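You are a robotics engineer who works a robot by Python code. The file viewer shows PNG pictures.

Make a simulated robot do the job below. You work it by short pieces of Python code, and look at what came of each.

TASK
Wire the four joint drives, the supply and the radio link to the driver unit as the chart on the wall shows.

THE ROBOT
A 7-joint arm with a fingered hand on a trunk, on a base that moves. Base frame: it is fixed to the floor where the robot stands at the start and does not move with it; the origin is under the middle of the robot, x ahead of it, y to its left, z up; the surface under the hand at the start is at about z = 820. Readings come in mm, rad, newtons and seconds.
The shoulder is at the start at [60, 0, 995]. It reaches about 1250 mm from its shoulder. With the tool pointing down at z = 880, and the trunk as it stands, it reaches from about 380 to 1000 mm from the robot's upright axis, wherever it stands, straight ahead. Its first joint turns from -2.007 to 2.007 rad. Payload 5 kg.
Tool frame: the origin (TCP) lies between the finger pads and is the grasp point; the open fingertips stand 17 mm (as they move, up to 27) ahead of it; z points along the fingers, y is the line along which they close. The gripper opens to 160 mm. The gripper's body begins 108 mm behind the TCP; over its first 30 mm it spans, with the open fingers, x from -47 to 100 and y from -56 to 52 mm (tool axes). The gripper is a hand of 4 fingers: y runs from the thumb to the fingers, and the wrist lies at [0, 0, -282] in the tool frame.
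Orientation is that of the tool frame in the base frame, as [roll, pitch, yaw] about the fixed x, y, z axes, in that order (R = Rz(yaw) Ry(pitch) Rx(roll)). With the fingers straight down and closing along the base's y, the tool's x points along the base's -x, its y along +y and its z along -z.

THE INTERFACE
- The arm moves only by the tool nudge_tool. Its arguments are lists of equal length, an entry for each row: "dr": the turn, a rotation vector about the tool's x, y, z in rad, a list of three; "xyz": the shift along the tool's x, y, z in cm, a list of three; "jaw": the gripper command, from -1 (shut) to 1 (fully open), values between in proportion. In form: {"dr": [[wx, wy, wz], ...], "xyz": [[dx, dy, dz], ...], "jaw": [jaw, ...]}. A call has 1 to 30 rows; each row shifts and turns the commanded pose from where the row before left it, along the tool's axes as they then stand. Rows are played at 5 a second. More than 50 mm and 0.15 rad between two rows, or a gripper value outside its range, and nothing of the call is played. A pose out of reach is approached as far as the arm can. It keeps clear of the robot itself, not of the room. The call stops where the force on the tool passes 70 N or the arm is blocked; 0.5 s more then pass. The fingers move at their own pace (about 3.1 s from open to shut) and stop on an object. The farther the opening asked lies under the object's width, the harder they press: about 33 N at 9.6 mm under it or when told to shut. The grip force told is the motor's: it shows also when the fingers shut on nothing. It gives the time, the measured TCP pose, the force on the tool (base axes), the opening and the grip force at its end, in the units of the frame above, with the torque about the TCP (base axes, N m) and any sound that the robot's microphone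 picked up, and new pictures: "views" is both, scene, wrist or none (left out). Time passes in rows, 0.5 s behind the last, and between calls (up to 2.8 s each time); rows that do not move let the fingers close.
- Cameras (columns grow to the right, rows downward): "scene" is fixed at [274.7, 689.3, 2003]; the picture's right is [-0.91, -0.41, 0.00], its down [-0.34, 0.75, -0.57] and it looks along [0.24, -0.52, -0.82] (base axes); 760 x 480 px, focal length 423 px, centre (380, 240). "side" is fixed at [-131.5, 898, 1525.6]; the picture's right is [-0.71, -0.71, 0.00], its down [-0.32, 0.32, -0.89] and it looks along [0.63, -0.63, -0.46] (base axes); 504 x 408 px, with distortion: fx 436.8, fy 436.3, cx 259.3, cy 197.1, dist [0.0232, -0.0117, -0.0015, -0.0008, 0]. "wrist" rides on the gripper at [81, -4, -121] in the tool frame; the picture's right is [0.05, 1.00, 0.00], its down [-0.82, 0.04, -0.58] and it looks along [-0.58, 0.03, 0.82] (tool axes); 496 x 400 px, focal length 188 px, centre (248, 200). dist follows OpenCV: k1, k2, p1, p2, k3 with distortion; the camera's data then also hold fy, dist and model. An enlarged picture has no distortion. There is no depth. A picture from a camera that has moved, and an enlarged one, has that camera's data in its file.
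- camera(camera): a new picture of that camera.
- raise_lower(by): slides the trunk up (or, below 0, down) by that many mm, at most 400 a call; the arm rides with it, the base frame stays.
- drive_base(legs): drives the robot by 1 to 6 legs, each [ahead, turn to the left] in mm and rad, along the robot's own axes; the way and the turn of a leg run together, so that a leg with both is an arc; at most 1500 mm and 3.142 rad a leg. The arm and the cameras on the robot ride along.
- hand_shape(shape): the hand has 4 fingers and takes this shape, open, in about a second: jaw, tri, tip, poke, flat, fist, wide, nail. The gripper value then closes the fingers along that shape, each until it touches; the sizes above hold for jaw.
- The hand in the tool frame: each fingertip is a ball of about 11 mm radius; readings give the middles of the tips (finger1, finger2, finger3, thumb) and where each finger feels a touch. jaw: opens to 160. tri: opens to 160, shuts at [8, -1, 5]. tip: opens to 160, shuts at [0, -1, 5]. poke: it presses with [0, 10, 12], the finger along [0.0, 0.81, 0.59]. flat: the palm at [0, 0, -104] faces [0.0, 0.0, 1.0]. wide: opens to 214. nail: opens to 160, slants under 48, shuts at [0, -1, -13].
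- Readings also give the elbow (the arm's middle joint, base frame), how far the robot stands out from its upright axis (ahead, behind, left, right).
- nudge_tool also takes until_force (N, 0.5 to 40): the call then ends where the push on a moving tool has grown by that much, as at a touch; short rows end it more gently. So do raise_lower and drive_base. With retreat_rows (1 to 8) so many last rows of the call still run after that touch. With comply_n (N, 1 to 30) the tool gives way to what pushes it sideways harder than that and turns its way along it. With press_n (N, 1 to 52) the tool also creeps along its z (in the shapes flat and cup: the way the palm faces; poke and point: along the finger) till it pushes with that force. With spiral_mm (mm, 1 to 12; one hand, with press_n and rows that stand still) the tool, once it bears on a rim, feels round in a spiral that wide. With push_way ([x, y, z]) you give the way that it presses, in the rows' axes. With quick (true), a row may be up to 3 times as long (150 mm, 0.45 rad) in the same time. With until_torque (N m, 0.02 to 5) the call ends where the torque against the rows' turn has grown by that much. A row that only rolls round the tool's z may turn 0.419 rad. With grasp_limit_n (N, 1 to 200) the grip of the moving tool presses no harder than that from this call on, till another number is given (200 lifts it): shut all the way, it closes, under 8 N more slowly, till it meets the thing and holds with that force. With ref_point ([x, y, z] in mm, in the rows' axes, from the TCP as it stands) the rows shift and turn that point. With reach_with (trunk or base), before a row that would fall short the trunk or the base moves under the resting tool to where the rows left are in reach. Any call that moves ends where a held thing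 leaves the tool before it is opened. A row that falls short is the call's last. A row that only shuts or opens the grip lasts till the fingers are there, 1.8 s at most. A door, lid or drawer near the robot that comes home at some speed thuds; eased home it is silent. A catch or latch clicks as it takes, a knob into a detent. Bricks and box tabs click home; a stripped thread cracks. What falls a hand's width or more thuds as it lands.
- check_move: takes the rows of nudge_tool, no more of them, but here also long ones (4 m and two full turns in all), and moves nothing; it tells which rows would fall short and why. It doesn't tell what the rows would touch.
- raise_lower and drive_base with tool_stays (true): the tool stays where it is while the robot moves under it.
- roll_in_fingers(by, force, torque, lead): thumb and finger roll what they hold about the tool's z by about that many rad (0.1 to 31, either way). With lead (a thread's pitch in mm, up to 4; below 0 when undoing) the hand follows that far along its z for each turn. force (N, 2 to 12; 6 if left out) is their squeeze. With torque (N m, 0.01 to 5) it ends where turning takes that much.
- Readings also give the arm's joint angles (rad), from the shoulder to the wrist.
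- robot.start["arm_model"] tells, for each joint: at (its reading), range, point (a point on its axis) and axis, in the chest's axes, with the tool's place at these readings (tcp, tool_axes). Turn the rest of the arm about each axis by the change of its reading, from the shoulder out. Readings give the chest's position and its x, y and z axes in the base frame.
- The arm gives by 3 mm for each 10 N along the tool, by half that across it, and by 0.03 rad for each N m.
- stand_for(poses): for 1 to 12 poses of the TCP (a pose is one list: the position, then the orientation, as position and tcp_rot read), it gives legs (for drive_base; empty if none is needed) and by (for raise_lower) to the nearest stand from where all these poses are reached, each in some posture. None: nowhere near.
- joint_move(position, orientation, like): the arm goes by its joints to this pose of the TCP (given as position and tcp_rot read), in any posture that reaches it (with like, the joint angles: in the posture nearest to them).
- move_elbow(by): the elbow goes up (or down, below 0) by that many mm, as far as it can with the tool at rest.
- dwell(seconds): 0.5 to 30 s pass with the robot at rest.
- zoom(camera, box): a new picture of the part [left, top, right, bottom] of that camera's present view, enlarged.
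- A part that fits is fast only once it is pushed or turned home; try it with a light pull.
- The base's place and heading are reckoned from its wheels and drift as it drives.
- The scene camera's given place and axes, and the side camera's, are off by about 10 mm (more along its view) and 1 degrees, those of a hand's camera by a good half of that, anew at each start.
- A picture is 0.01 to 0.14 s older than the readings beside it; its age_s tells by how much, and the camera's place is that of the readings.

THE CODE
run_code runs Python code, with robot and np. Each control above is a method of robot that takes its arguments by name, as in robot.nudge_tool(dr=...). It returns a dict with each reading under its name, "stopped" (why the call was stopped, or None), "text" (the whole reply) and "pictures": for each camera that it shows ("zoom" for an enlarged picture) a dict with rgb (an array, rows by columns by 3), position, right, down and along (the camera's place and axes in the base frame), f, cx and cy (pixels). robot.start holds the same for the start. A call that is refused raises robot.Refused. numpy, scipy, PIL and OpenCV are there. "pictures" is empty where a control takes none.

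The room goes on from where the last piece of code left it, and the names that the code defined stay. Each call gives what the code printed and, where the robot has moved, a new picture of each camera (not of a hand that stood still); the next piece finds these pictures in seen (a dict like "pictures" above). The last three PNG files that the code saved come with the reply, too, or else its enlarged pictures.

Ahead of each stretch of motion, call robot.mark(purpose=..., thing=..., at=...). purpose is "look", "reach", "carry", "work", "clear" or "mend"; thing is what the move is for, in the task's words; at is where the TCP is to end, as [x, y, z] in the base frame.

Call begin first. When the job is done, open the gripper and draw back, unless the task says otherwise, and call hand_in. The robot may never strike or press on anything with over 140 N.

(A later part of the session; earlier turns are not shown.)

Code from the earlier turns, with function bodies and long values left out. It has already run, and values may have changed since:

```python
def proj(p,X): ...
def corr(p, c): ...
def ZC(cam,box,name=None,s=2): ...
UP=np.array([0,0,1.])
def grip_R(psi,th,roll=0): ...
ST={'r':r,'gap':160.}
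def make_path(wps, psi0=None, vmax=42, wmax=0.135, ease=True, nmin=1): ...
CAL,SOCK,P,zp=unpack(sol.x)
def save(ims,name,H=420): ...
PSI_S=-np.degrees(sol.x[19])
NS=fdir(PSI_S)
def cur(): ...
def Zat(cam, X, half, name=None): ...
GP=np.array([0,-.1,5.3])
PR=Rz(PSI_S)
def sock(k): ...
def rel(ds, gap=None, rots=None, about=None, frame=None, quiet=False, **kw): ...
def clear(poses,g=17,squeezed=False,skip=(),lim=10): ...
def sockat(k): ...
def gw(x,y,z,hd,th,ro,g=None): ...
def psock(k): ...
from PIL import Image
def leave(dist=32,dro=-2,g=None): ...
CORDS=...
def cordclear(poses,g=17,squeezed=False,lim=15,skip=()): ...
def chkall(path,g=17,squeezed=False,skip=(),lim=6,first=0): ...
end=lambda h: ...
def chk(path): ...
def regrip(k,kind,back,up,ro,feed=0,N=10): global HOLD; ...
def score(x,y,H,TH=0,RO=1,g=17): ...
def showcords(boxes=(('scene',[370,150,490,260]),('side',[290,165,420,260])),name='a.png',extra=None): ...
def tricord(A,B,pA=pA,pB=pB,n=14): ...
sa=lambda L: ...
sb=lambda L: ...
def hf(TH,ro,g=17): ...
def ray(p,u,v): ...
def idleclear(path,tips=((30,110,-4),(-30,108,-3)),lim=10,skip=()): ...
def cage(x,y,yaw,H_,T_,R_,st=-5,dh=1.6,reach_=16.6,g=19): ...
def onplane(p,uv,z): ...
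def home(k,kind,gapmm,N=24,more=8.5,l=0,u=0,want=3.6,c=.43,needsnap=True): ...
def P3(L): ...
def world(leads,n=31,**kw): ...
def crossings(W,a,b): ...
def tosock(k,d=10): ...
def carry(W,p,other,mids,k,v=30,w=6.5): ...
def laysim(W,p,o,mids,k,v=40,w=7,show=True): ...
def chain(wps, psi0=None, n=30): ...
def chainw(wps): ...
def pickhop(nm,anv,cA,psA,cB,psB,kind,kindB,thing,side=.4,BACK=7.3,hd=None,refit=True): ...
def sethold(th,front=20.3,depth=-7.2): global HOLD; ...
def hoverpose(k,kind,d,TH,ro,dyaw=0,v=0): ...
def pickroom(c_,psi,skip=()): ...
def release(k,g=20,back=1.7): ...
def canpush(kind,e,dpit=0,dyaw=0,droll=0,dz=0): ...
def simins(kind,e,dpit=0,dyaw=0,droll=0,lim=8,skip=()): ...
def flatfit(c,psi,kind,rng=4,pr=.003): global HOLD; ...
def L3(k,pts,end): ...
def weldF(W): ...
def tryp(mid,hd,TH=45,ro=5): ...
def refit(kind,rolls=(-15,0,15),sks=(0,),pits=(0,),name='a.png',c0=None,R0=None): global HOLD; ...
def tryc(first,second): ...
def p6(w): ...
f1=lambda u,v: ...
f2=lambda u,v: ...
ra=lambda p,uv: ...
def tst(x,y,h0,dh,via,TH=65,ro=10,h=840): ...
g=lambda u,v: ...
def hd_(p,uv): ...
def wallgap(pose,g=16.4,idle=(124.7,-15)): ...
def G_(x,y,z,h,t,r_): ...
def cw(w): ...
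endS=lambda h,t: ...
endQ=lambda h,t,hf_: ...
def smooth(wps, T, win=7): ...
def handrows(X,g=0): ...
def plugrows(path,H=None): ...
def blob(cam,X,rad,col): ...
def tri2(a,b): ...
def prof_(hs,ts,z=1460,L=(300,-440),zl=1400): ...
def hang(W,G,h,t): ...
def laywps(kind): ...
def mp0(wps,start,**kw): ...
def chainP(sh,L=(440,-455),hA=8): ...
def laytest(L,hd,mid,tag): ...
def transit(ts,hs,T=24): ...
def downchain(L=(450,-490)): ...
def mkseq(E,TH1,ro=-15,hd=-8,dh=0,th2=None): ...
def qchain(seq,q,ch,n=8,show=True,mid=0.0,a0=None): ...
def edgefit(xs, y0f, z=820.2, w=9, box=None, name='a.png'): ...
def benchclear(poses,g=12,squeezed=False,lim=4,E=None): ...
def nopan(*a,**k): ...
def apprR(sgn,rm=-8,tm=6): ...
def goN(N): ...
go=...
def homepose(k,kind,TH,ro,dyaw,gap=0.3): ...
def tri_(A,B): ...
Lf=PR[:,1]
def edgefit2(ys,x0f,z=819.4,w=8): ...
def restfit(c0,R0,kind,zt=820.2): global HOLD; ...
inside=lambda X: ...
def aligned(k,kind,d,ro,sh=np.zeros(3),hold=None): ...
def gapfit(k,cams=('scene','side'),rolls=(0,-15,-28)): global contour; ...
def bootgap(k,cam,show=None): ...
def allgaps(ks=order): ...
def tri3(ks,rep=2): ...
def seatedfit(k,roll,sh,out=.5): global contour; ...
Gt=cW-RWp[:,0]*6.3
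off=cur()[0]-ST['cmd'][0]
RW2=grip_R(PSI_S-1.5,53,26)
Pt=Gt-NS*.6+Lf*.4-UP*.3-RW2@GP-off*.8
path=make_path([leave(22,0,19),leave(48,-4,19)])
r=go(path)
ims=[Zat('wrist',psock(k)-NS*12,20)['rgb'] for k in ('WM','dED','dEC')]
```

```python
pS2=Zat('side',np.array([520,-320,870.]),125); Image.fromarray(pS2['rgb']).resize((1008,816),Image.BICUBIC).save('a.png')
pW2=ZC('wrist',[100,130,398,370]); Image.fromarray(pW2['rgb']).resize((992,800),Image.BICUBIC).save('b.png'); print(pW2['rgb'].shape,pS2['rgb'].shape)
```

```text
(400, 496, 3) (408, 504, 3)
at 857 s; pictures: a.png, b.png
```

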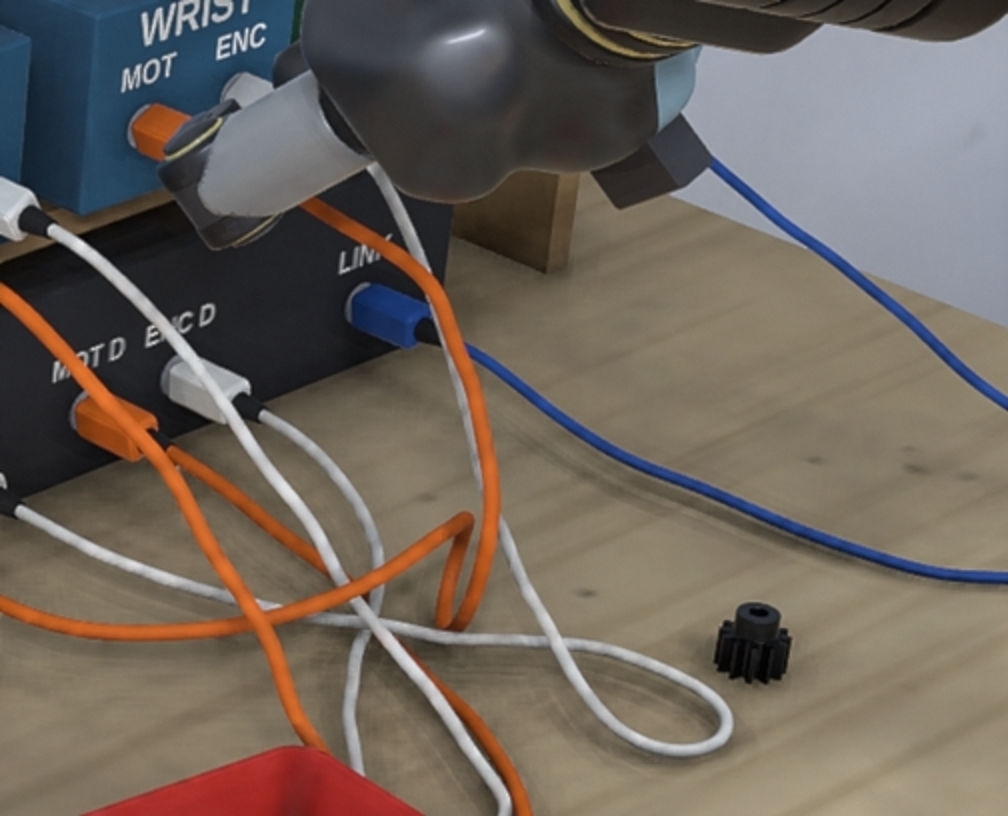

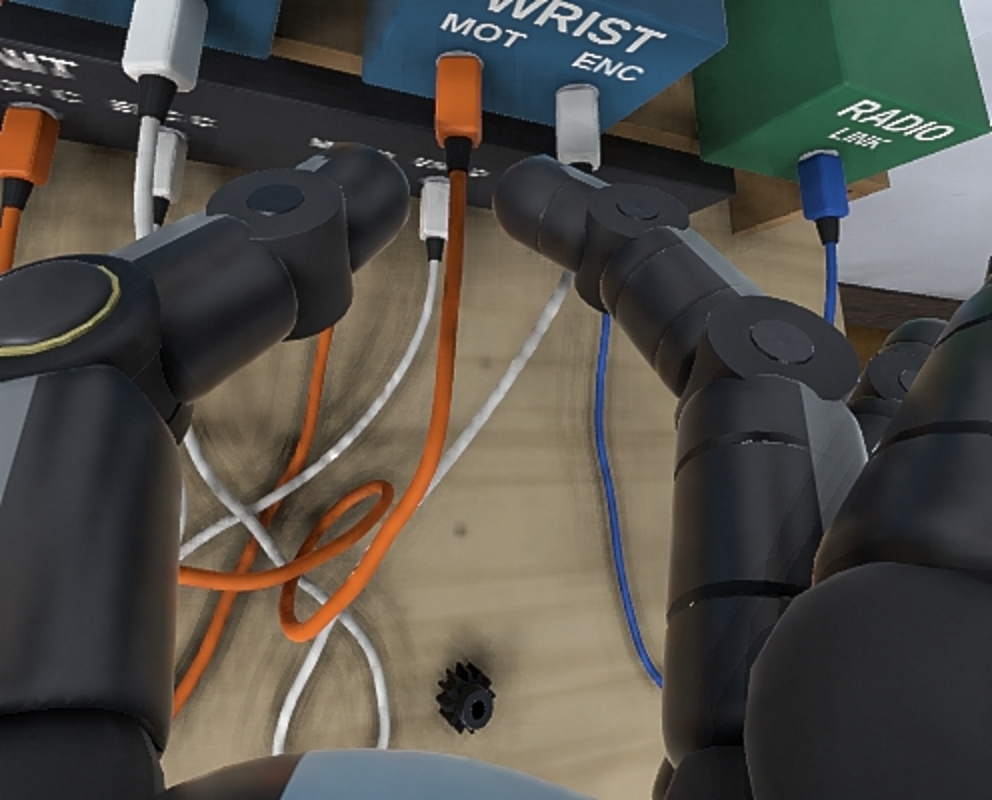

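```python
SHW=PR@np.array([0,-3.6,0.])
def triW(A,B):
    A=np.array(A,float)*.5; t=np.linspace(0,len(A)-1,500); Ad=np.stack([np.interp(t,np.arange(len(A)),A[:,j]) for j in (0,1)],1); out=[]
    for b in B:
        d=ray(pW2,b[0]*.5,b[1]*.5); zs=np.arange(821,945,.4); X=pW2['position']-SHW+d*((zs-pW2['position'][2])/d[2])[:,None]
        e=np.linalg.norm(proj(pS2,X)[:,None]-Ad[None],axis=2).min(1); out.append(np.r_[X[e.argmin()],e.min()])
    return np.array(out)
C={'WM':triW([(200,150),(260,178),(310,205),(375,242),(425,280),(455,340),(478,410),(491,490),(485,560),(465,615),(450,630)],[(457,180),(453,270),(446,360),(438,440),(420,485),(385,540),(350,590),(315,630)]),
'WM2':triW([(443,620),(450,570),(462,535),(468,517)],[(286,610),(300,565),(340,510),(380,487)]),
'WM3':triW([(468,517),(420,552),(360,585),(290,612),(200,628),(100,630)],[(383,505),(340,545),(280,575),(220,580)]),
'WE':triW([(340,130),(372,165),(400,215),(425,270),(455,370),(478,480),(505,535),(530,595),(560,650),(600,710),(660,748)],[(568,275),(535,340),(495,400),(455,450),(428,490),(325,635),(295,690)]),
'dED':triW([(265,417),(300,440),(335,470),(362,512),(377,555),(375,605),(358,650),(350,720)],[(433,265),(420,330),(395,385),(355,432),(300,478),(245,515)]),
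'dLK':triW([(445,338),(480,358),(550,410),(620,455),(700,490),(800,530),(900,565),(1000,577)],[(605,320),(600,420),(610,520),(630,610),(660,682)])}
toP=lambda X: np.stack([-(X-sock('dED'))@NS,(X-sock('dED'))@Lf,X[...,2]-844.],-1)
for k,v in C.items(): print(k,np.c_[toP(v[:,:3]),v[:,3]].round(0).astype(int).tolist())
```

```text
WM [[38, 29, 95, 0], [64, 28, 93, 0], [88, 29, 91, 0], [108, 29, 87, 0], [128, -1, -14, 0], [132, 41, 83, 0], [154, 36, 31, 0], [149, 57, 88, 0]]
WM2 [[159, 55, 26, 0], [152, 48, 1, 0], [137, 31, -20, 3], [128, 16, -15, 0]]
WM3 [[133, 21, 8, 0], [144, 38, 17, 0], [151, 57, 21, 0], [151, 74, 19, 0]]
WE [[61, -8, 94, 0], [80, -2, 84, 0], [98, 9, 80, 0], [111, 21, 81, 0], [127, 6, 16, 0], [171, 40, 14, 0], [189, 46, 4, 0]]
dED [[38, 3, 2, 3], [66, 7, 0, 0], [89, 15, -3, 0], [107, 31, 0, 0], [122, 53, 17, 0], [131, 70, 32, 0]]
dLK [[56, -84, 3, 0], [101, -87, -9, 0], [146, -94, -14, 0], [185, -105, -19, 0], [215, -121, -19, 0]]
at 857 s; pictures: none, as the robot has not moved
```

```python
SC=corr(robot.start['pictures']['scene'],CAL['scene'])['position']
def poly(A,n=500): A=np.array(A,float); t=np.linspace(0,len(A)-1,n); return np.stack([np.interp(t,np.arange(len(A)),A[:,j]) for j in range(A.shape[1])],1)
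def tri3v(A,B,T):
    Ad=poly(A)*.5; T=np.array(T,float); Td=poly(np.c_[660-T[:,1]*.5,-120-T[:,0]*.5]); out=[]
    for b in B:
        d=ray(pW2,b[0]*.5,b[1]*.5); zs=np.arange(821,945,.4); X=pW2['position']-SHW+d*((zs-pW2['position'][2])/d[2])[:,None]
        e=np.linalg.norm(proj(pS2,X)[:,None]-Ad[None],axis=2).min(1)/1.63; Xt=(SC+(X-SC)*((822-SC[2])/(X[:,2]-SC[2]))[:,None])[:,:2]
        e2=np.linalg.norm(Xt[:,None]-Td[None],axis=2).min(1); s=np.hypot(e,e2); out.append(np.r_[X[s.argmin()],s.min()])
    return np.array(out)
C={'WM':tri3v([(200,150),(260,178),(310,205),(375,242),(425,280),(455,340),(478,410),(491,490),(485,560),(465,615),(450,630)],[(457,180),(453,270),(446,360),(438,440),(420,485),(385,540),(350,590),(315,630),(298,636)],[(543,45),(535,110),(520,180),(498,232),(450,275),(390,325),(330,352),(295,355),(280,345)]),
'WM2':tri3v([(443,620),(450,570),(462,535),(468,517)],[(286,610),(300,565),(340,510),(380,487)],[(280,345),(290,325),(330,305),(362,302)]),
'WM3':tri3v([(468,517),(420,552),(360,585),(290,612),(200,628),(100,630)],[(383,505),(340,545),(280,575),(220,580)],[(365,305),(340,320),(290,326),(230,315),(170,288),(120,245)]),
'WE':tri3v([(340,130),(372,165),(400,215),(425,270),(455,370),(478,480),(505,535),(530,595),(560,650),(600,710),(660,748)],[(568,275),(535,340),(495,400),(455,450),(428,490),(325,635),(295,690)],[(630,60),(612,115),(560,170),(500,220),(430,275),(370,322),(320,370),(270,425),(247,470)]),
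'dED':tri3v([(265,417),(300,440),(335,470),(362,512),(377,555),(375,605),(358,650),(350,720)],[(433,265),(420,330),(395,385),(355,432),(300,478),(245,515)],[(418,118),(405,165),(370,220),(320,270),(250,302),(180,335)]),
'dLK':C['dLK']}
for k,v in C.items(): print(k,np.c_[toP(v[:,:3]),v[:,3]].round(0).astype(int).tolist())
```

```text
WM [[39, 29, 98, 3], [65, 30, 97, 4], [89, 30, 96, 5], [108, 30, 91, 4], [119, 34, 89, 5], [131, 43, 90, 3], [142, 49, 87, 3], [163, 47, 37, 1], [166, 51, 29, 1]]
WM2 [[163, 52, 10, 9], [152, 47, -1, 1], [137, 30, -20, 4], [129, 16, -17, 1]]
WM3 [[133, 21, 8, 4], [144, 37, 16, 3], [151, 57, 20, 2], [151, 74, 18, 2]]
WE [[62, -6, 98, 2], [81, 0, 88, 1], [98, 9, 81, 0], [111, 21, 81, 0], [123, 21, 58, 0], [171, 40, 14, 0], [188, 46, 5, 0]]
dED [[39, 3, 4, 3], [67, 8, 3, 3], [89, 17, 1, 3], [107, 33, 6, 2], [122, 53, 22, 4], [131, 70, 32, 3]]
dLK [[56, -84, 3, 0], [101, -87, -9, 0], [146, -94, -14, 0], [185, -105, -19, 0], [215, -121, -19, 0]]
at 857 s; pictures: none, as the robot has not moved
```

```python
fromP=lambda o,l,u: sock('dED')-NS*o+Lf*l+UP*u
CORDS.clear()
for k,v in {'WMc':[(39,29,95),(89,30,93),(108,30,89),(131,41,78),(155,47,45),(166,51,29),(160,52,8),(140,35,-8),(130,18,0),(144,37,16),(151,74,18)],'WEc':[(36,-15,94),(62,-6,95),(81,0,88),(98,9,80),(118,20,65),(171,40,14),(188,46,3)],
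 'dEDc':[(38,1,0),(67,8,-3),(89,17,-9),(107,33,-13),(125,60,-16)],'dMDc':[(38,41,0),(70,45,-6),(110,55,-17)],'dLKc':[(38,-88,0),(56,-86,-1),(101,-87,-9),(146,-94,-14),(185,-105,-19),(215,-121,-19)],
 'RADc':[(36,-130,94),(80,-137,78),(130,-146,51),(180,-155,22),(225,-158,-4)]}.items(): CORDS[k]=np.array([fromP(*x) for x in v])
f_=lambda d:{str(a):b for a,b in d.items()}
for TH in (50,56,62):
  for ro in (8,12):
    for dy in (0,3):
        R=grip_R(PSI_S+dy,TH,ro); ps=[(fromP(34,0,0)-R@GP,R)]
        print(TH,ro,dy,f_(clear(ps,g=5,squeezed=True,lim=6,skip=('dED',))),'| open',f_(clear(ps,g=14,lim=4,skip=('dED',))),f_(cordclear(ps,5,True,lim=0,skip=('dEDc',))))
```

```text
50 8 0 {'table/f3': 5.3, 'dEDboot/ftip': -1.5, 'dEDboot/ttip': -1.7, 'dMDboot/ttip': 4.7, 'driver/f1': 5.5} | open {'dEDboot/ftip': 3.0, 'dEDboot/ttip': 2.8, 'dMDboot/ttip': 1.1} {'WMc/palm': -19.8, 'WMc/wrist': -10.0, 'WEc/palm': -2.1, 'WEc/wrist': -1.2, 'dLKc/f3': -8.4}
50 8 3 {'table/f3': 5.3, 'dLKboot/f3': 4.7, 'dEDboot/ftip': -1.5, 'dEDboot/ttip': -1.7, 'dMDboot/ttip': 5.9, 'driver/f1': 0.7} | open {'dEDboot/ftip': 2.9, 'dEDboot/ttip': 2.7, 'dMDboot/ttip': 2.5} {'WMc/tprox': -0.4, 'WMc/palm': -18.5, 'WMc/wrist': -5.6, 'WEc/palm': -1.5, 'dLKc/f3': -7.5}
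50 12 0 {'dEDboot/ftip': -1.6, 'dEDboot/ttip': -1.8, 'dMDboot/tDIP': 5.4, 'dMDboot/tmid': 5.0, 'dMDboot/ttip': 4.2, 'driver/f1': 5.5} | open {'dEDboot/ftip': 2.8, 'dEDboot/ttip': 2.6, 'dMDboot/tDIP': 3.7, 'dMDboot/tmid': 3.5, 'dMDboot/ttip': 0.8} {'WMc/palm': -19.4, 'WMc/wrist': -14.6, 'WEc/palm': -3.2, 'WEc/wrist': -2.6, 'dMDc/tmid': -0.2, 'dLKc/f3': -4.3}
50 12 3 {'dLKboot/f3': 4.3, 'dEDboot/ftip': -1.6, 'dEDboot/ttip': -1.9, 'dMDboot/ttip': 5.5, 'driver/f1': 0.8} | open {'dEDboot/ftip': 2.8, 'dEDboot/ttip': 2.5, 'dMDboot/ttip': 2.3} {'WMc/palm': -20.1, 'WMc/wrist': -10.4, 'WEc/palm': -2.9, 'WEc/wrist': -1.5, 'dLKc/f3': -3.9}
56 8 0 {'table/f3': 3.2, 'dEDboot/ftip': -1.5, 'dEDboot/ttip': -1.7, 'dMDboot/ttip': 5.2} | open {'dEDboot/ftip': 3.0, 'dEDboot/ttip': 2.8, 'dMDboot/ttip': 1.8} {'WMc/palm': -20.5, 'WMc/wrist': -7.1, 'WEc/palm': -7.2, 'WEc/wrist': -2.3, 'dLKc/f3': -10.3}
56 8 3 {'table/f3': 3.2, 'dLKboot/f3': 3.4, 'dEDboot/ftip': -1.5, 'dEDboot/ttip': -1.7, 'driver/f1': 3.4} | open {'dEDboot/ftip': 2.9, 'dEDboot/ttip': 2.7, 'dMDboot/ttip': 2.9} {'WMc/tprox': -0.6, 'WMc/palm': -17.7, 'WMc/wrist': -1.8, 'WEc/tprox': -0.3, 'WEc/palm': -7.1, 'dLKc/f3': -9.5}
56 12 0 {'dEDboot/ftip': -1.6, 'dEDboot/ttip': -1.8, 'dMDboot/ttip': 5.0} | open {'dEDboot/ftip': 2.8, 'dEDboot/ttip': 2.6, 'dMDboot/ttip': 1.7} {'WMc/palm': -21.5, 'WMc/wrist': -11.5, 'WEc/palm': -8.7, 'WEc/wrist': -4.2, 'dMDc/tmid': -1.3, 'dLKc/f3': -6.0}
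56 12 3 {'dLKboot/f3': 2.3, 'dEDboot/ftip': -1.7, 'dEDboot/ttip': -1.9, 'driver/f1': 3.5} | open {'dEDboot/ftip': 2.7, 'dEDboot/ttip': 2.5, 'dMDboot/ttip': 2.8} {'WMc/palm': -20.3, 'WMc/wrist': -6.3, 'WEc/palm': -8.5, 'WEc/wrist': -2.2, 'dMDc/tmid': -0.2, 'dLKc/f3': -5.8}
62 8 0 {'table/f3': 1.4, 'dEDboot/ftip': -1.5, 'dEDboot/ttip': -1.7, 'dMDboot/ttip': 5.8} | open {'dEDboot/ftip': 3.0, 'dEDboot/ttip': 2.8, 'dMDboot/ttip': 2.2} {'WMc/palm': -20.0, 'WMc/wrist': -4.6, 'WEc/palm': -13.9, 'WEc/wrist': -3.7, 'dMDc/tmid': -0.6, 'dLKc/f3': -11.9}
62 8 3 {'table/f3': 1.4, 'dLKboot/f3': 2.5, 'dEDboot/ftip': -1.5, 'dEDboot/ttip': -1.7} | open {'dEDboot/ftip': 2.9, 'dEDboot/ttip': 2.7, 'dMDboot/ttip': 3.3} {'WMc/palm': -16.1, 'WEc/tprox': -4.4, 'WEc/palm': -13.2, 'WEc/wrist': -0.2, 'dLKc/f3': -11.5}
62 12 0 {'dLKboot/f3': 4.5, 'dEDboot/ftip': -1.6, 'dEDboot/ttip': -1.8, 'dMDboot/ttip': 5.7} | open {'dEDboot/ftip': 2.8, 'dEDboot/ttip': 2.6, 'dMDboot/ttip': 2.2} {'WMc/palm': -21.3, 'WMc/wrist': -8.6, 'WEc/palm': -15.9, 'WEc/wrist': -5.9, 'dMDc/tmid': -3.0, 'dLKc/f3': -8.2}
62 12 3 {'dLKboot/f3': 0.3, 'dEDboot/ftip': -1.7, 'dEDboot/ttip': -1.9} | open {'dEDboot/ftip': 2.7, 'dEDboot/ttip': 2.5, 'dMDboot/ttip': 3.3} {'WMc/palm': -19.2, 'WMc/wrist': -2.8, 'WEc/tprox': -1.6, 'WEc/palm': -15.5, 'WEc/wrist': -2.8, 'dMDc/tmid': -1.7, 'dLKc/f3': -7.8}
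at 857 s; pictures: none, as the robot has not moved
```

```python
SH=PR@np.array([0.,-3.8,0]); hD=PSI_S+1.5
def wP(o,l,u,hd,th,ro,g,sh=SH): X=fromP(o,l,u)+sh; return gw(*X,hd,th,ro,g)
inp=[(105,0,150,PSI_S,52,17,8),(158,-22,95,PSI_S+3,50,13,0),(160,-24,42,PSI_S+4,49,12,0),(128,-22,24,PSI_S+4,49,12,0),(78,-16,20,PSI_S+3,50,12,0),(56,-3,15,hD,51,12,0)]
G_now=cur()[0]+cur()[1]@GP; print(toP(G_now-SH).round(0))
path=make_path([wP(*w,sh=0*SH) for w in inp],vmax=30)
for q_ in path:
    sq=q_[2]<3; print(toP(q_[0]+q_[1]@GP).round(0),f_(clear([q_[:2]],g=max(q_[2],0),squeezed=sq,lim=8)),f_(cordclear([q_[:2]],max(q_[2],0),sq,lim=1)))
seq=[wP(*w) for w in inp]+[wP(34,0,0,hD,51,12,14),wP(26,0,0,hD,51,12,0)]; print(cw(seq))
```

```text
[ 54.  40. 120.]
[ 62.  30. 129.] {} {}
[ 78.  17. 142.] {} {}
[100.   3. 150.] {} {}
[125.  -9. 142.] {} {}
[145. -16. 123.] {} {}
[158. -22.  99.] {} {}
[159. -23.  70.] {} {}
[160. -24.  42.] {} {}
[137. -23.  27.] {} {}
[109. -20.  23.] {} {'WMc/tprox': -11.6, 'WMc/tMCP': -14.0, 'WMc/tmid': -9.6, 'WEc/tprox': 0.5, 'WEc/tMCP': -1.5, 'WEc/tmid': -11.8}
[ 80. -16.  21.] {} {'WMc/tprox': -13.4, 'WEc/tprox': -2.1, 'WEc/tMCP': -2.1, 'WEc/tmid': 0.9}
[63. -8. 17.] {} {'WMc/tprox': -16.1, 'dEDc/tnail': 0.4}
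[56. -3. 15.] {} {'WMc/tprox': -12.9, 'dEDc/tnail': 0.1, 'dEDc/ttip': -0.5}
every row is in reach
at 857 s; pictures: scene, wrist, side
```

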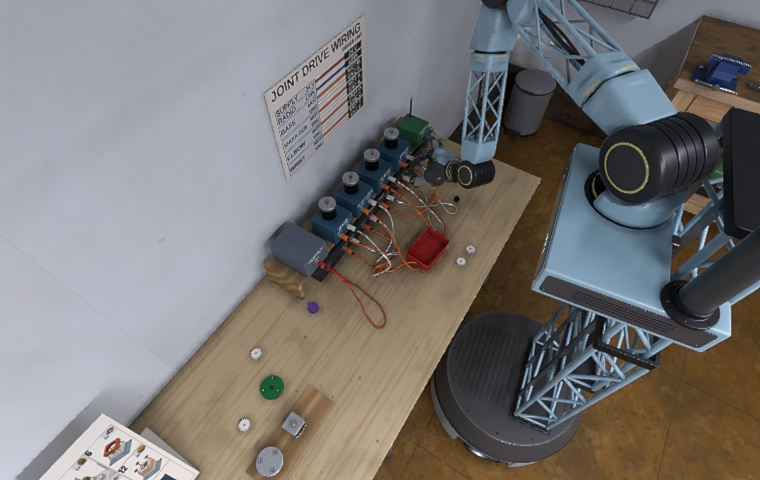

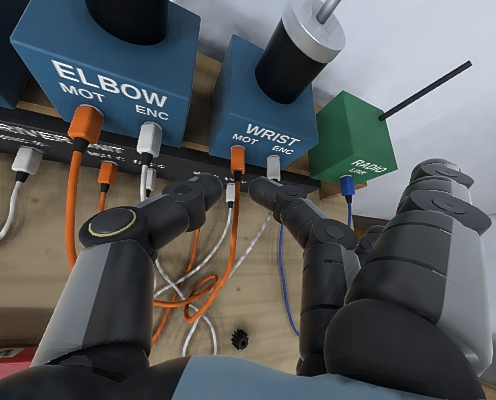

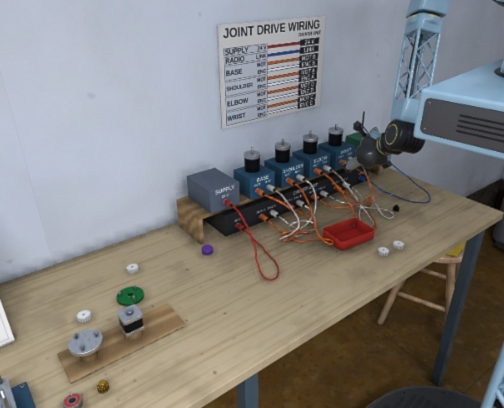

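```python
inp=[(100,-4,148,PSI_S,52,17,8),(150,-33,95,PSI_S+3,50,13,0),(150,-36,44,PSI_S+4,49,12,0),(122,-36,27,PSI_S+4,49,12,0),(84,-30,23,PSI_S+3,50,12,0),(56,-4,18,hD,51,12,0)]
path=make_path([wP(*w,sh=0*SH) for w in inp],vmax=30)
for q_ in path[5:]:
    sq=q_[2]<3; print(toP(q_[0]+q_[1]@GP).round(0),f_(clear([q_[:2]],g=max(q_[2],0),squeezed=sq,lim=8)),f_(cordclear([q_[:2]],max(q_[2],0),sq,lim=1)))
path=make_path([wP(*w) for w in inp],vmax=28)
robot.mark(purpose='reach',thing='white plug in the driver ENC D',at=(fromP(34,0,0)+SH).round().tolist())
r=go(path,grasp_limit_n=10)
save([Zat('wrist',fromP(18,0,0)+SH,26)['rgb'],Zat('side',np.array([520,-320,870.]),125)['rgb']],'a.png',600)
```

```text
[150. -32.  99.] {} {}
[150. -34.  71.] {} {}
[150. -36.  44.] {} {}
[127. -37.  29.] {} {}
[100. -33.  25.] {} {'WMc/tprox': -1.2, 'WMc/tMCP': -3.0, 'WMc/tmid': 0.8, 'WEc/tprox': -6.9, 'WEc/tMCP': -6.9, 'WEc/tmid': -7.6}
[ 74. -25.  22.] {} {'WMc/tprox': -4.5, 'WEc/tprox': -9.5, 'WEc/tMCP': -4.7, 'WEc/tmid': -0.7}
[ 61. -11.  19.] {} {'WMc/tprox': -16.6}
[56. -4. 18.] {} {'WMc/tprox': -12.2, 'dEDc/tnail': -0.1}
14 rows: every row is in reach
t 860.4 P [ 571.6 -314.2  867.2] ang [-6.7 50.7 11.9] F [-2.2, -1.8, 1.0] T [0.05, -0.05, -0.11] gap 0.0 grip 9.6 stop None
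    fingertips: [[29.9, 98.9, 3.4], [0.6, 8.3, 5.5], [-30.4, 97.9, 3.4], [-0.4, -10.0, 3.1]]
    joint angles: [0.881, 1.45, 0.161, 2.026, -0.372, -1.129, 0.962]
    elbow: [377.0, -384.5, 1486.8]
    joints allow a turn about the tool's z of: [2.443, -3.491]
    off aim [ 0.05 -1.71  1.55] [ 0.25  0.12 -0.39]
at 861 s; pictures: scene, wrist, side, a.png
```

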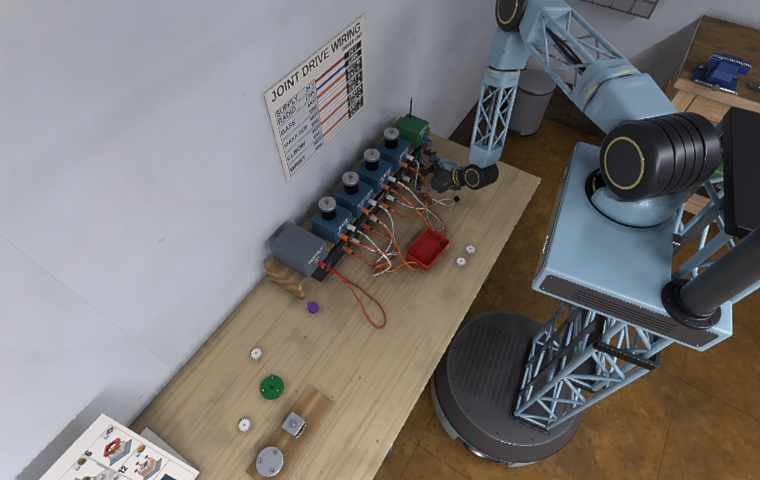

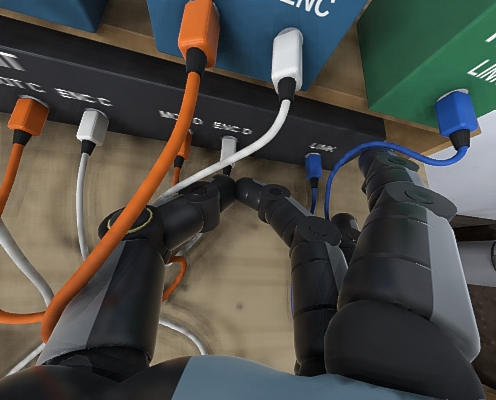

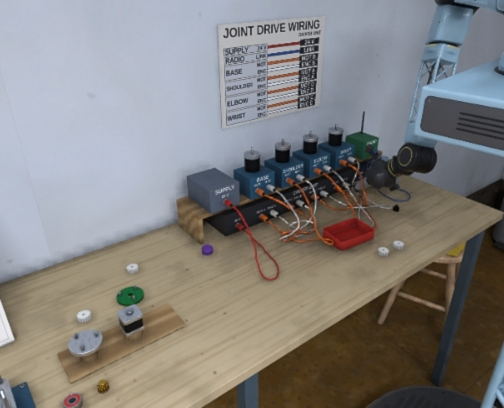

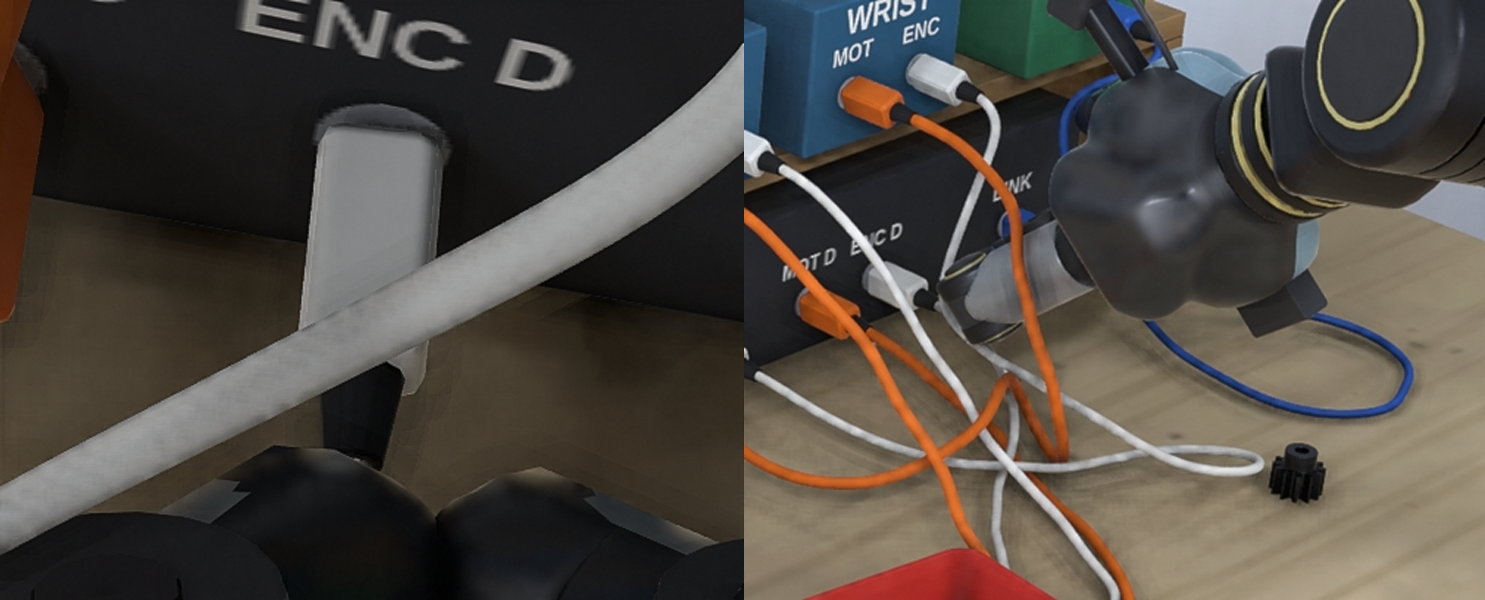

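```python
p=Zat('wrist',fromP(18,0,0)+SH,26); s=p['rgb'].shape[0]/600
for nm,uv in (('ring',(382,137)),('boot end',(351,462))):
    for z in (844,845): X=onplane(p,(uv[0]*s,uv[1]*s),z); print(nm,z,toP(X).round(1))
print(toP(cur()[0]+cur()[1]@GP).round(1),toP(ST['cmd'][0]+ST['cmd'][1]@GP).round(1))
r=robot.dwell(seconds=.6) if False else None
cL_,RL_,im=seatedfit('dLK',-12,SH); cC_,RC_,im2=seatedfit('dMC',-18,SH); save([im,im2,Zat('wrist',psock('RAD')-NS*20,30)['rgb']],'a.png',450)
```

```text
ring 844 [-1.7 -3.5  0. ]
ring 845 [-1.  -3.4  1. ]
boot end 844 [36.1 -3.2  0. ]
boot end 845 [36.5 -3.1  1. ]
[55.7 -9.5 20. ] [56.  -7.8 18.4]
dLK centre off nominal (in,left,up) [-0.26 -4.3  -0.24] [ 0.1  0.5 -8.6]
dMC centre off nominal (in,left,up) [ 0.37 -3.77  0.6 ] [  1.3  -0.1 -13.5]
at 861 s; pictures: a.png
```

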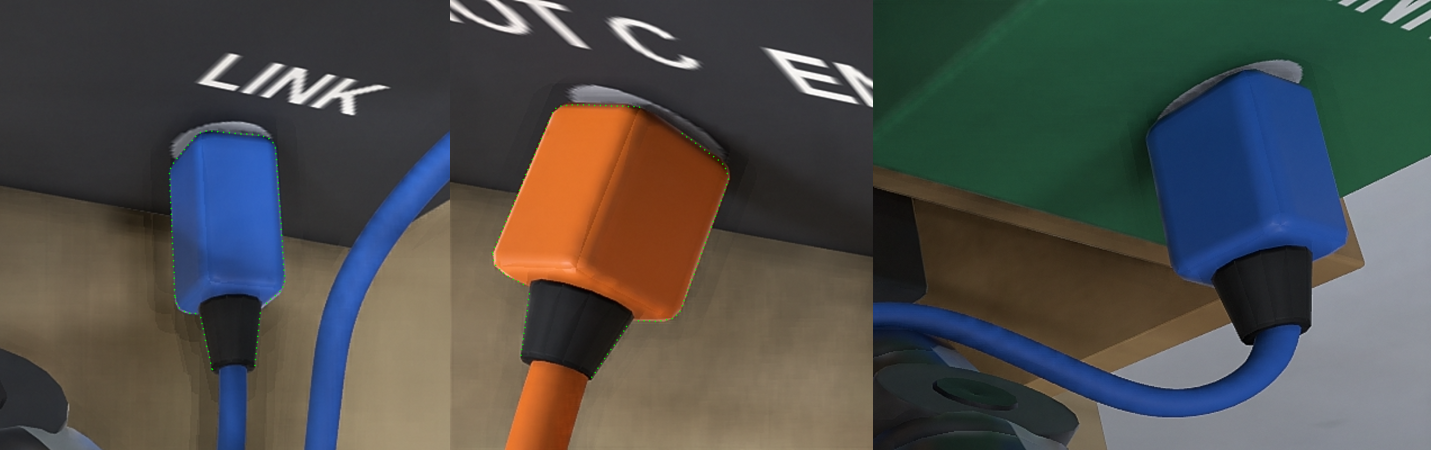

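```python
RD=grip_R(hD,51,12); pq=lambda o,l,u,g: (fromP(o,l,u)-RD@GP,RD,g)
path=[pq(54,-3.5,16,14),pq(47,-2.1,9,14),pq(39,-2.1,2.8,14),pq(34,-2.1,-.8,14),pq(34,-2.1,-.8,14)]
r=go(path,grasp_limit_n=10); print((PR.T@np.array(r['force'])).round(1),toP(cur()[0]+cur()[1]@GP).round(1))
save([Zat('wrist',fromP(18,0,0)+SH,26)['rgb'],Zat('side',np.array([520,-320,870.]),125)['rgb']],'a.png',600)
```

```text
t 862.0 P [ 592.8 -309.7  849.1] ang [-6.3 50.8 11.8] F [-3.3, -0.2, 1.1] T [0.08, 0.02, 0.1] gap 16.0 grip 0.1 stop None
    fingertips: [[30.7, 128.1, -18.5], [-0.2, 18.3, 5.6], [-30.0, 124.0, -15.0], [0.0, -22.7, 3.9]]
    joint angles: [0.859, 1.484, 0.175, 1.963, -0.356, -1.096, 0.963]
    elbow: [387.4, -372.1, 1470.7]
    joints allow a turn about the tool's z of: [2.269, -3.316]
    off aim [-1.18 -1.87  1.94] [0.25 0.14 0.06]
[-3.2 -0.6  1.1] [34.9 -4.1  1.6]
at 862 s; pictures: scene, wrist, side, a.png
```

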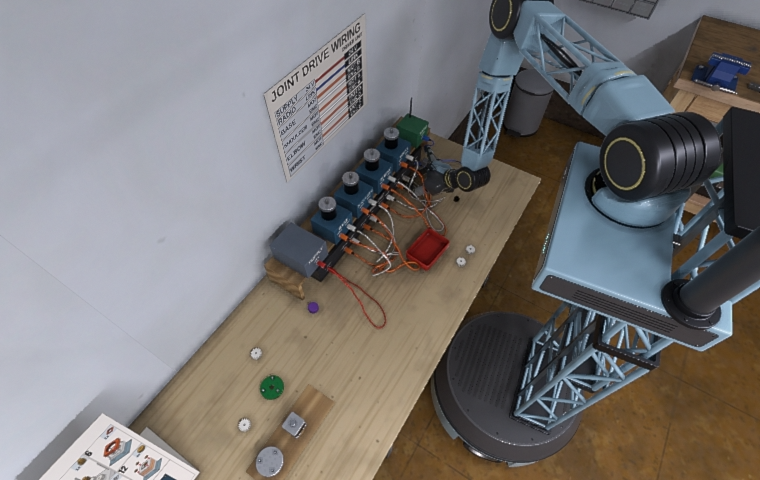

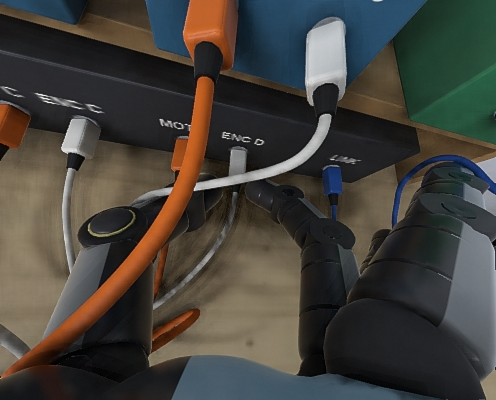

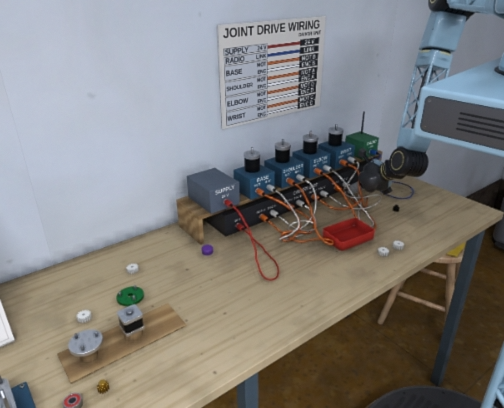

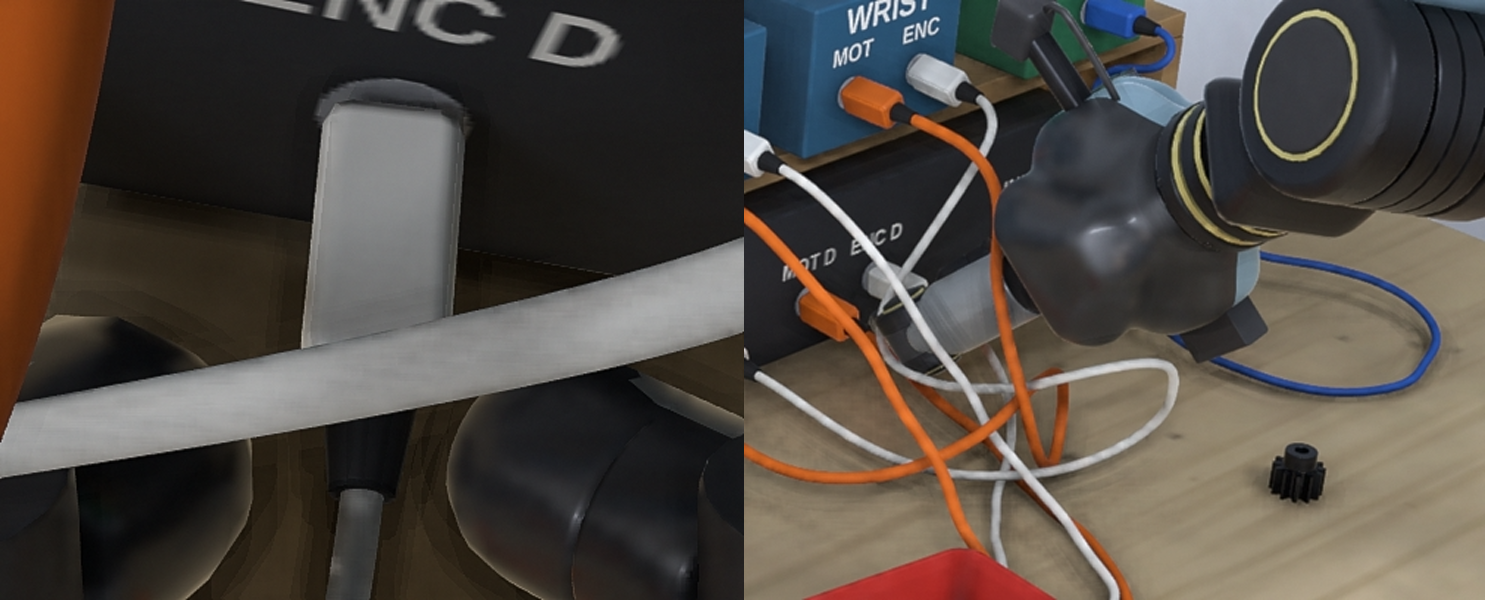

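```python
robot.mark(purpose='work',thing='white plug in the driver ENC D: press home',at=sockat('dED'))
r=go([pq(33,-2.1,-1.8,14),pq(32.6,-2.1,-1.9,0),pq(32.6,-2.1,-1.9,0)],grasp_limit_n=14); print((PR.T@np.array(r['force'])).round(1),toP(cur()[0]+cur()[1]@GP).round(1))
im0=Zat('wrist',fromP(18,0,0)+SH,26)['rgb']
r=rel([[x,0,0] for x in (2.3,4.4,6)],until_force=16,grasp_limit_n=18)
save([im0,Zat('wrist',fromP(18,0,0)+SH,26)['rgb']],'a.png',600)
```

```text
t 863.5 P [ 595.8 -309.3  847.8] ang [-6.5 51.  12. ] F [-3.3, -0.8, 0.0] T [-0.04, -0.14, -0.14] gap 3.9 grip 8.2 stop None
    fingertips: [[30.3, 119.8, -10.3], [-0.4, 12.1, 5.8], [-29.2, 116.4, -7.2], [0.1, -15.3, 3.4]]
    touch: [-, [4.4, 6.1, 10.1], -, [1.8, -5.2, 7.2]]
    joint angles: [0.855, 1.487, 0.176, 1.958, -0.346, -1.105, 0.96]
    elbow: [386.1, -375.8, 1468.1]
    joints allow a turn about the tool's z of: [2.269, -3.316]
    off aim [-1.67  0.08  0.87] [ 0.05 -0.02 -0.35]
[-3.2 -1.2  0. ] [34.3 -2.3 -0.6]
t 864.8 P [ 596.1 -311.7  846.7] ang [-6.5 50.7 11.9] F [-11.0, -0.3, 0.2] T [-0.08, -0.09, -0.15] gap 3.7 grip 18.3 stop None
    fingertips: [[29.9, 103.2, 1.2], [-0.1, 10.6, 5.5], [-30.5, 99.6, 2.6], [0.1, -12.8, 4.6]]
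    touch: [-, [2.7, 6.0, 8.9], -, [1.6, -4.4, 6.1]]
    joint angles: [0.853, 1.487, 0.178, 1.955, -0.339, -1.096, 0.96]
    elbow: [387.7, -371.9, 1467.4]
    joints allow a turn about the tool's z of: [2.269, -3.316]
    F panel [-10.9  -1.8   0.2]
at 865 s; pictures: scene, wrist, side, a.png
```

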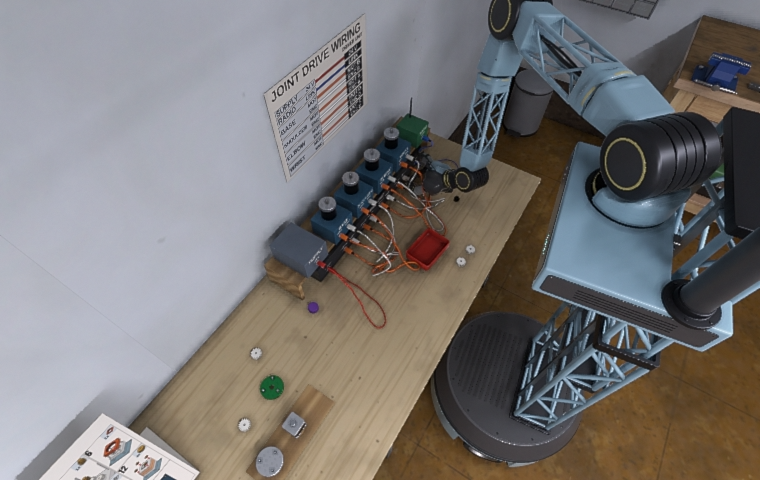

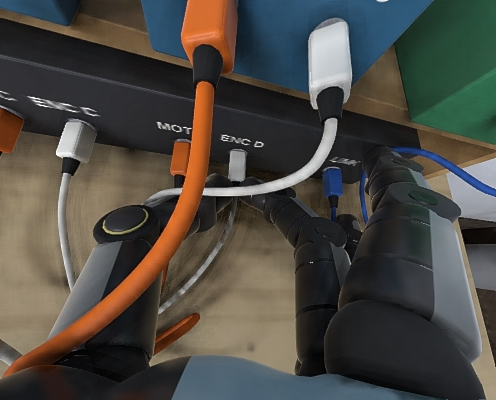

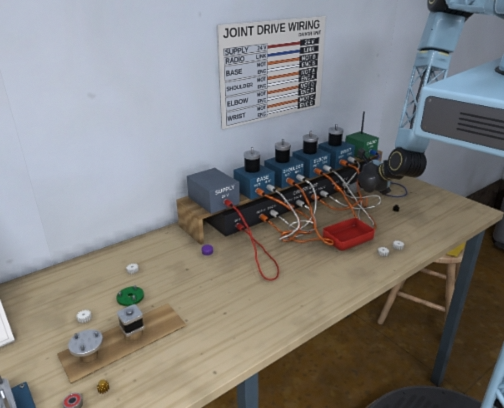

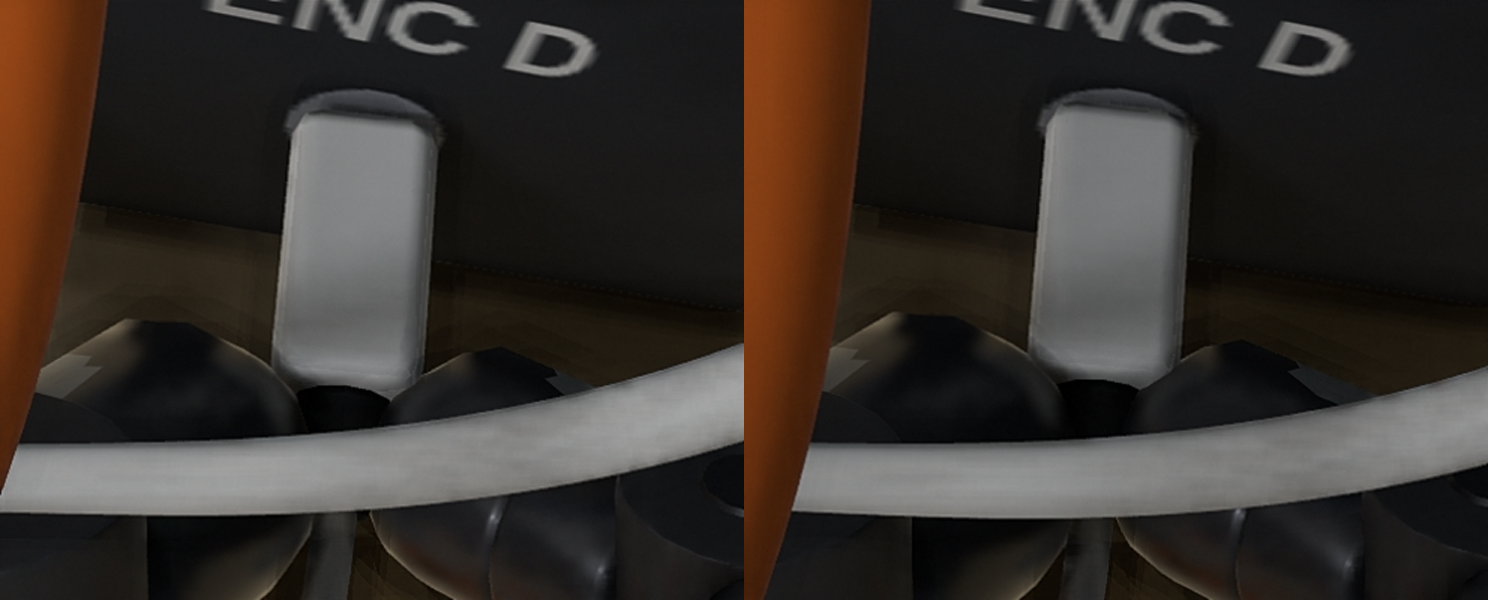

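```python
robot.mark(purpose='clear',thing='white plug in the driver ENC D',at=(fromP(155,-30,40)+SH).round().tolist())
r=rel([[-2,0,0],[-3.4,0,0],[-3.6,0,0],[-4.2,0,0]],gap=[0,0,14,14],quiet=True,grasp_limit_n=6); ST['cmd']=cur(); print(r['finger_gap'],r['force'])
im0=Zat('wrist',fromP(18,0,0)+SH,26)['rgb']
outp=[(46,0,8,hD,51,12,14),(60,-3,18,hD,51,12,14),(90,-18,23,PSI_S+2,50,12,14),(128,-24,28,PSI_S+2,49,12,14),(160,-24,48,PSI_S+2,48,11,14)]
path=make_path([wP(*w) for w in outp],vmax=24); chkall(path,g=14,lim=5,skip=('dED',))
r=go(path)
save([im0,Zat('side',np.array([520,-320,870.]),135)['rgb']],'a.png',600)
```

```text
14.6 [-1.2, -1.4, 1.6]
8 rows {'dEDboot/ttip': -0.0, 'dMDboot/tmid': 4.7, 'dMDboot/ttip': 2.8} {'WMc/tprox': -16.4, 'WMc/palm': -20.9, 'WMc/wrist': -10.5, 'WMc/tMCP': -12.9, 'WMc/tmid': -8.7, 'WMc/tDIP': 9.5, 'WEc/tprox': -5.4, 'WEc/palm': -3.9, 'WEc/wrist': -1.7, 'WEc/tMCP': -8.3, 'WEc/tmid': -13.0, 'WEc/tDIP': 5.4, 'WEc/ttip': 8.4, 'dEDc/tDIP': 9.8, 'dEDc/ftip': 9.2, 'dEDc/ttip': -2.0, 'dEDc/tnail': -0.1, 'dMDc/tDIP': -0.3, 'dMDc/tmid': -0.6, 'dMDc/ttip': 0.9, 'RADc/f1': -8.5, 'RADc/f3': -11.2}
8 rows: every row is in reach
t 868.8 P [ 466.9 -317.5  893.9] ang [-5.8 47.8 11.1] F [-0.1, -0.2, -0.9] T [0.02, 0.03, -0.01] gap 13.6 grip 0.1 stop None
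    fingertips: [[30.1, 122.0, -11.8], [0.0, 17.7, 6.8], [-29.6, 122.9, -11.9], [0.2, -19.9, 4.0]]
    joint angles: [0.974, 1.398, 0.061, 2.204, -0.492, -1.204, 0.96]
    elbow: [334.1, -413.5, 1509.3]
    joints allow a turn about the tool's z of: [2.443, -3.491]
    off aim [ 1.23  0.36 -2.17] [-0.04  0.01  0.07]
at 869 s; pictures: scene, wrist, side, a.png
```

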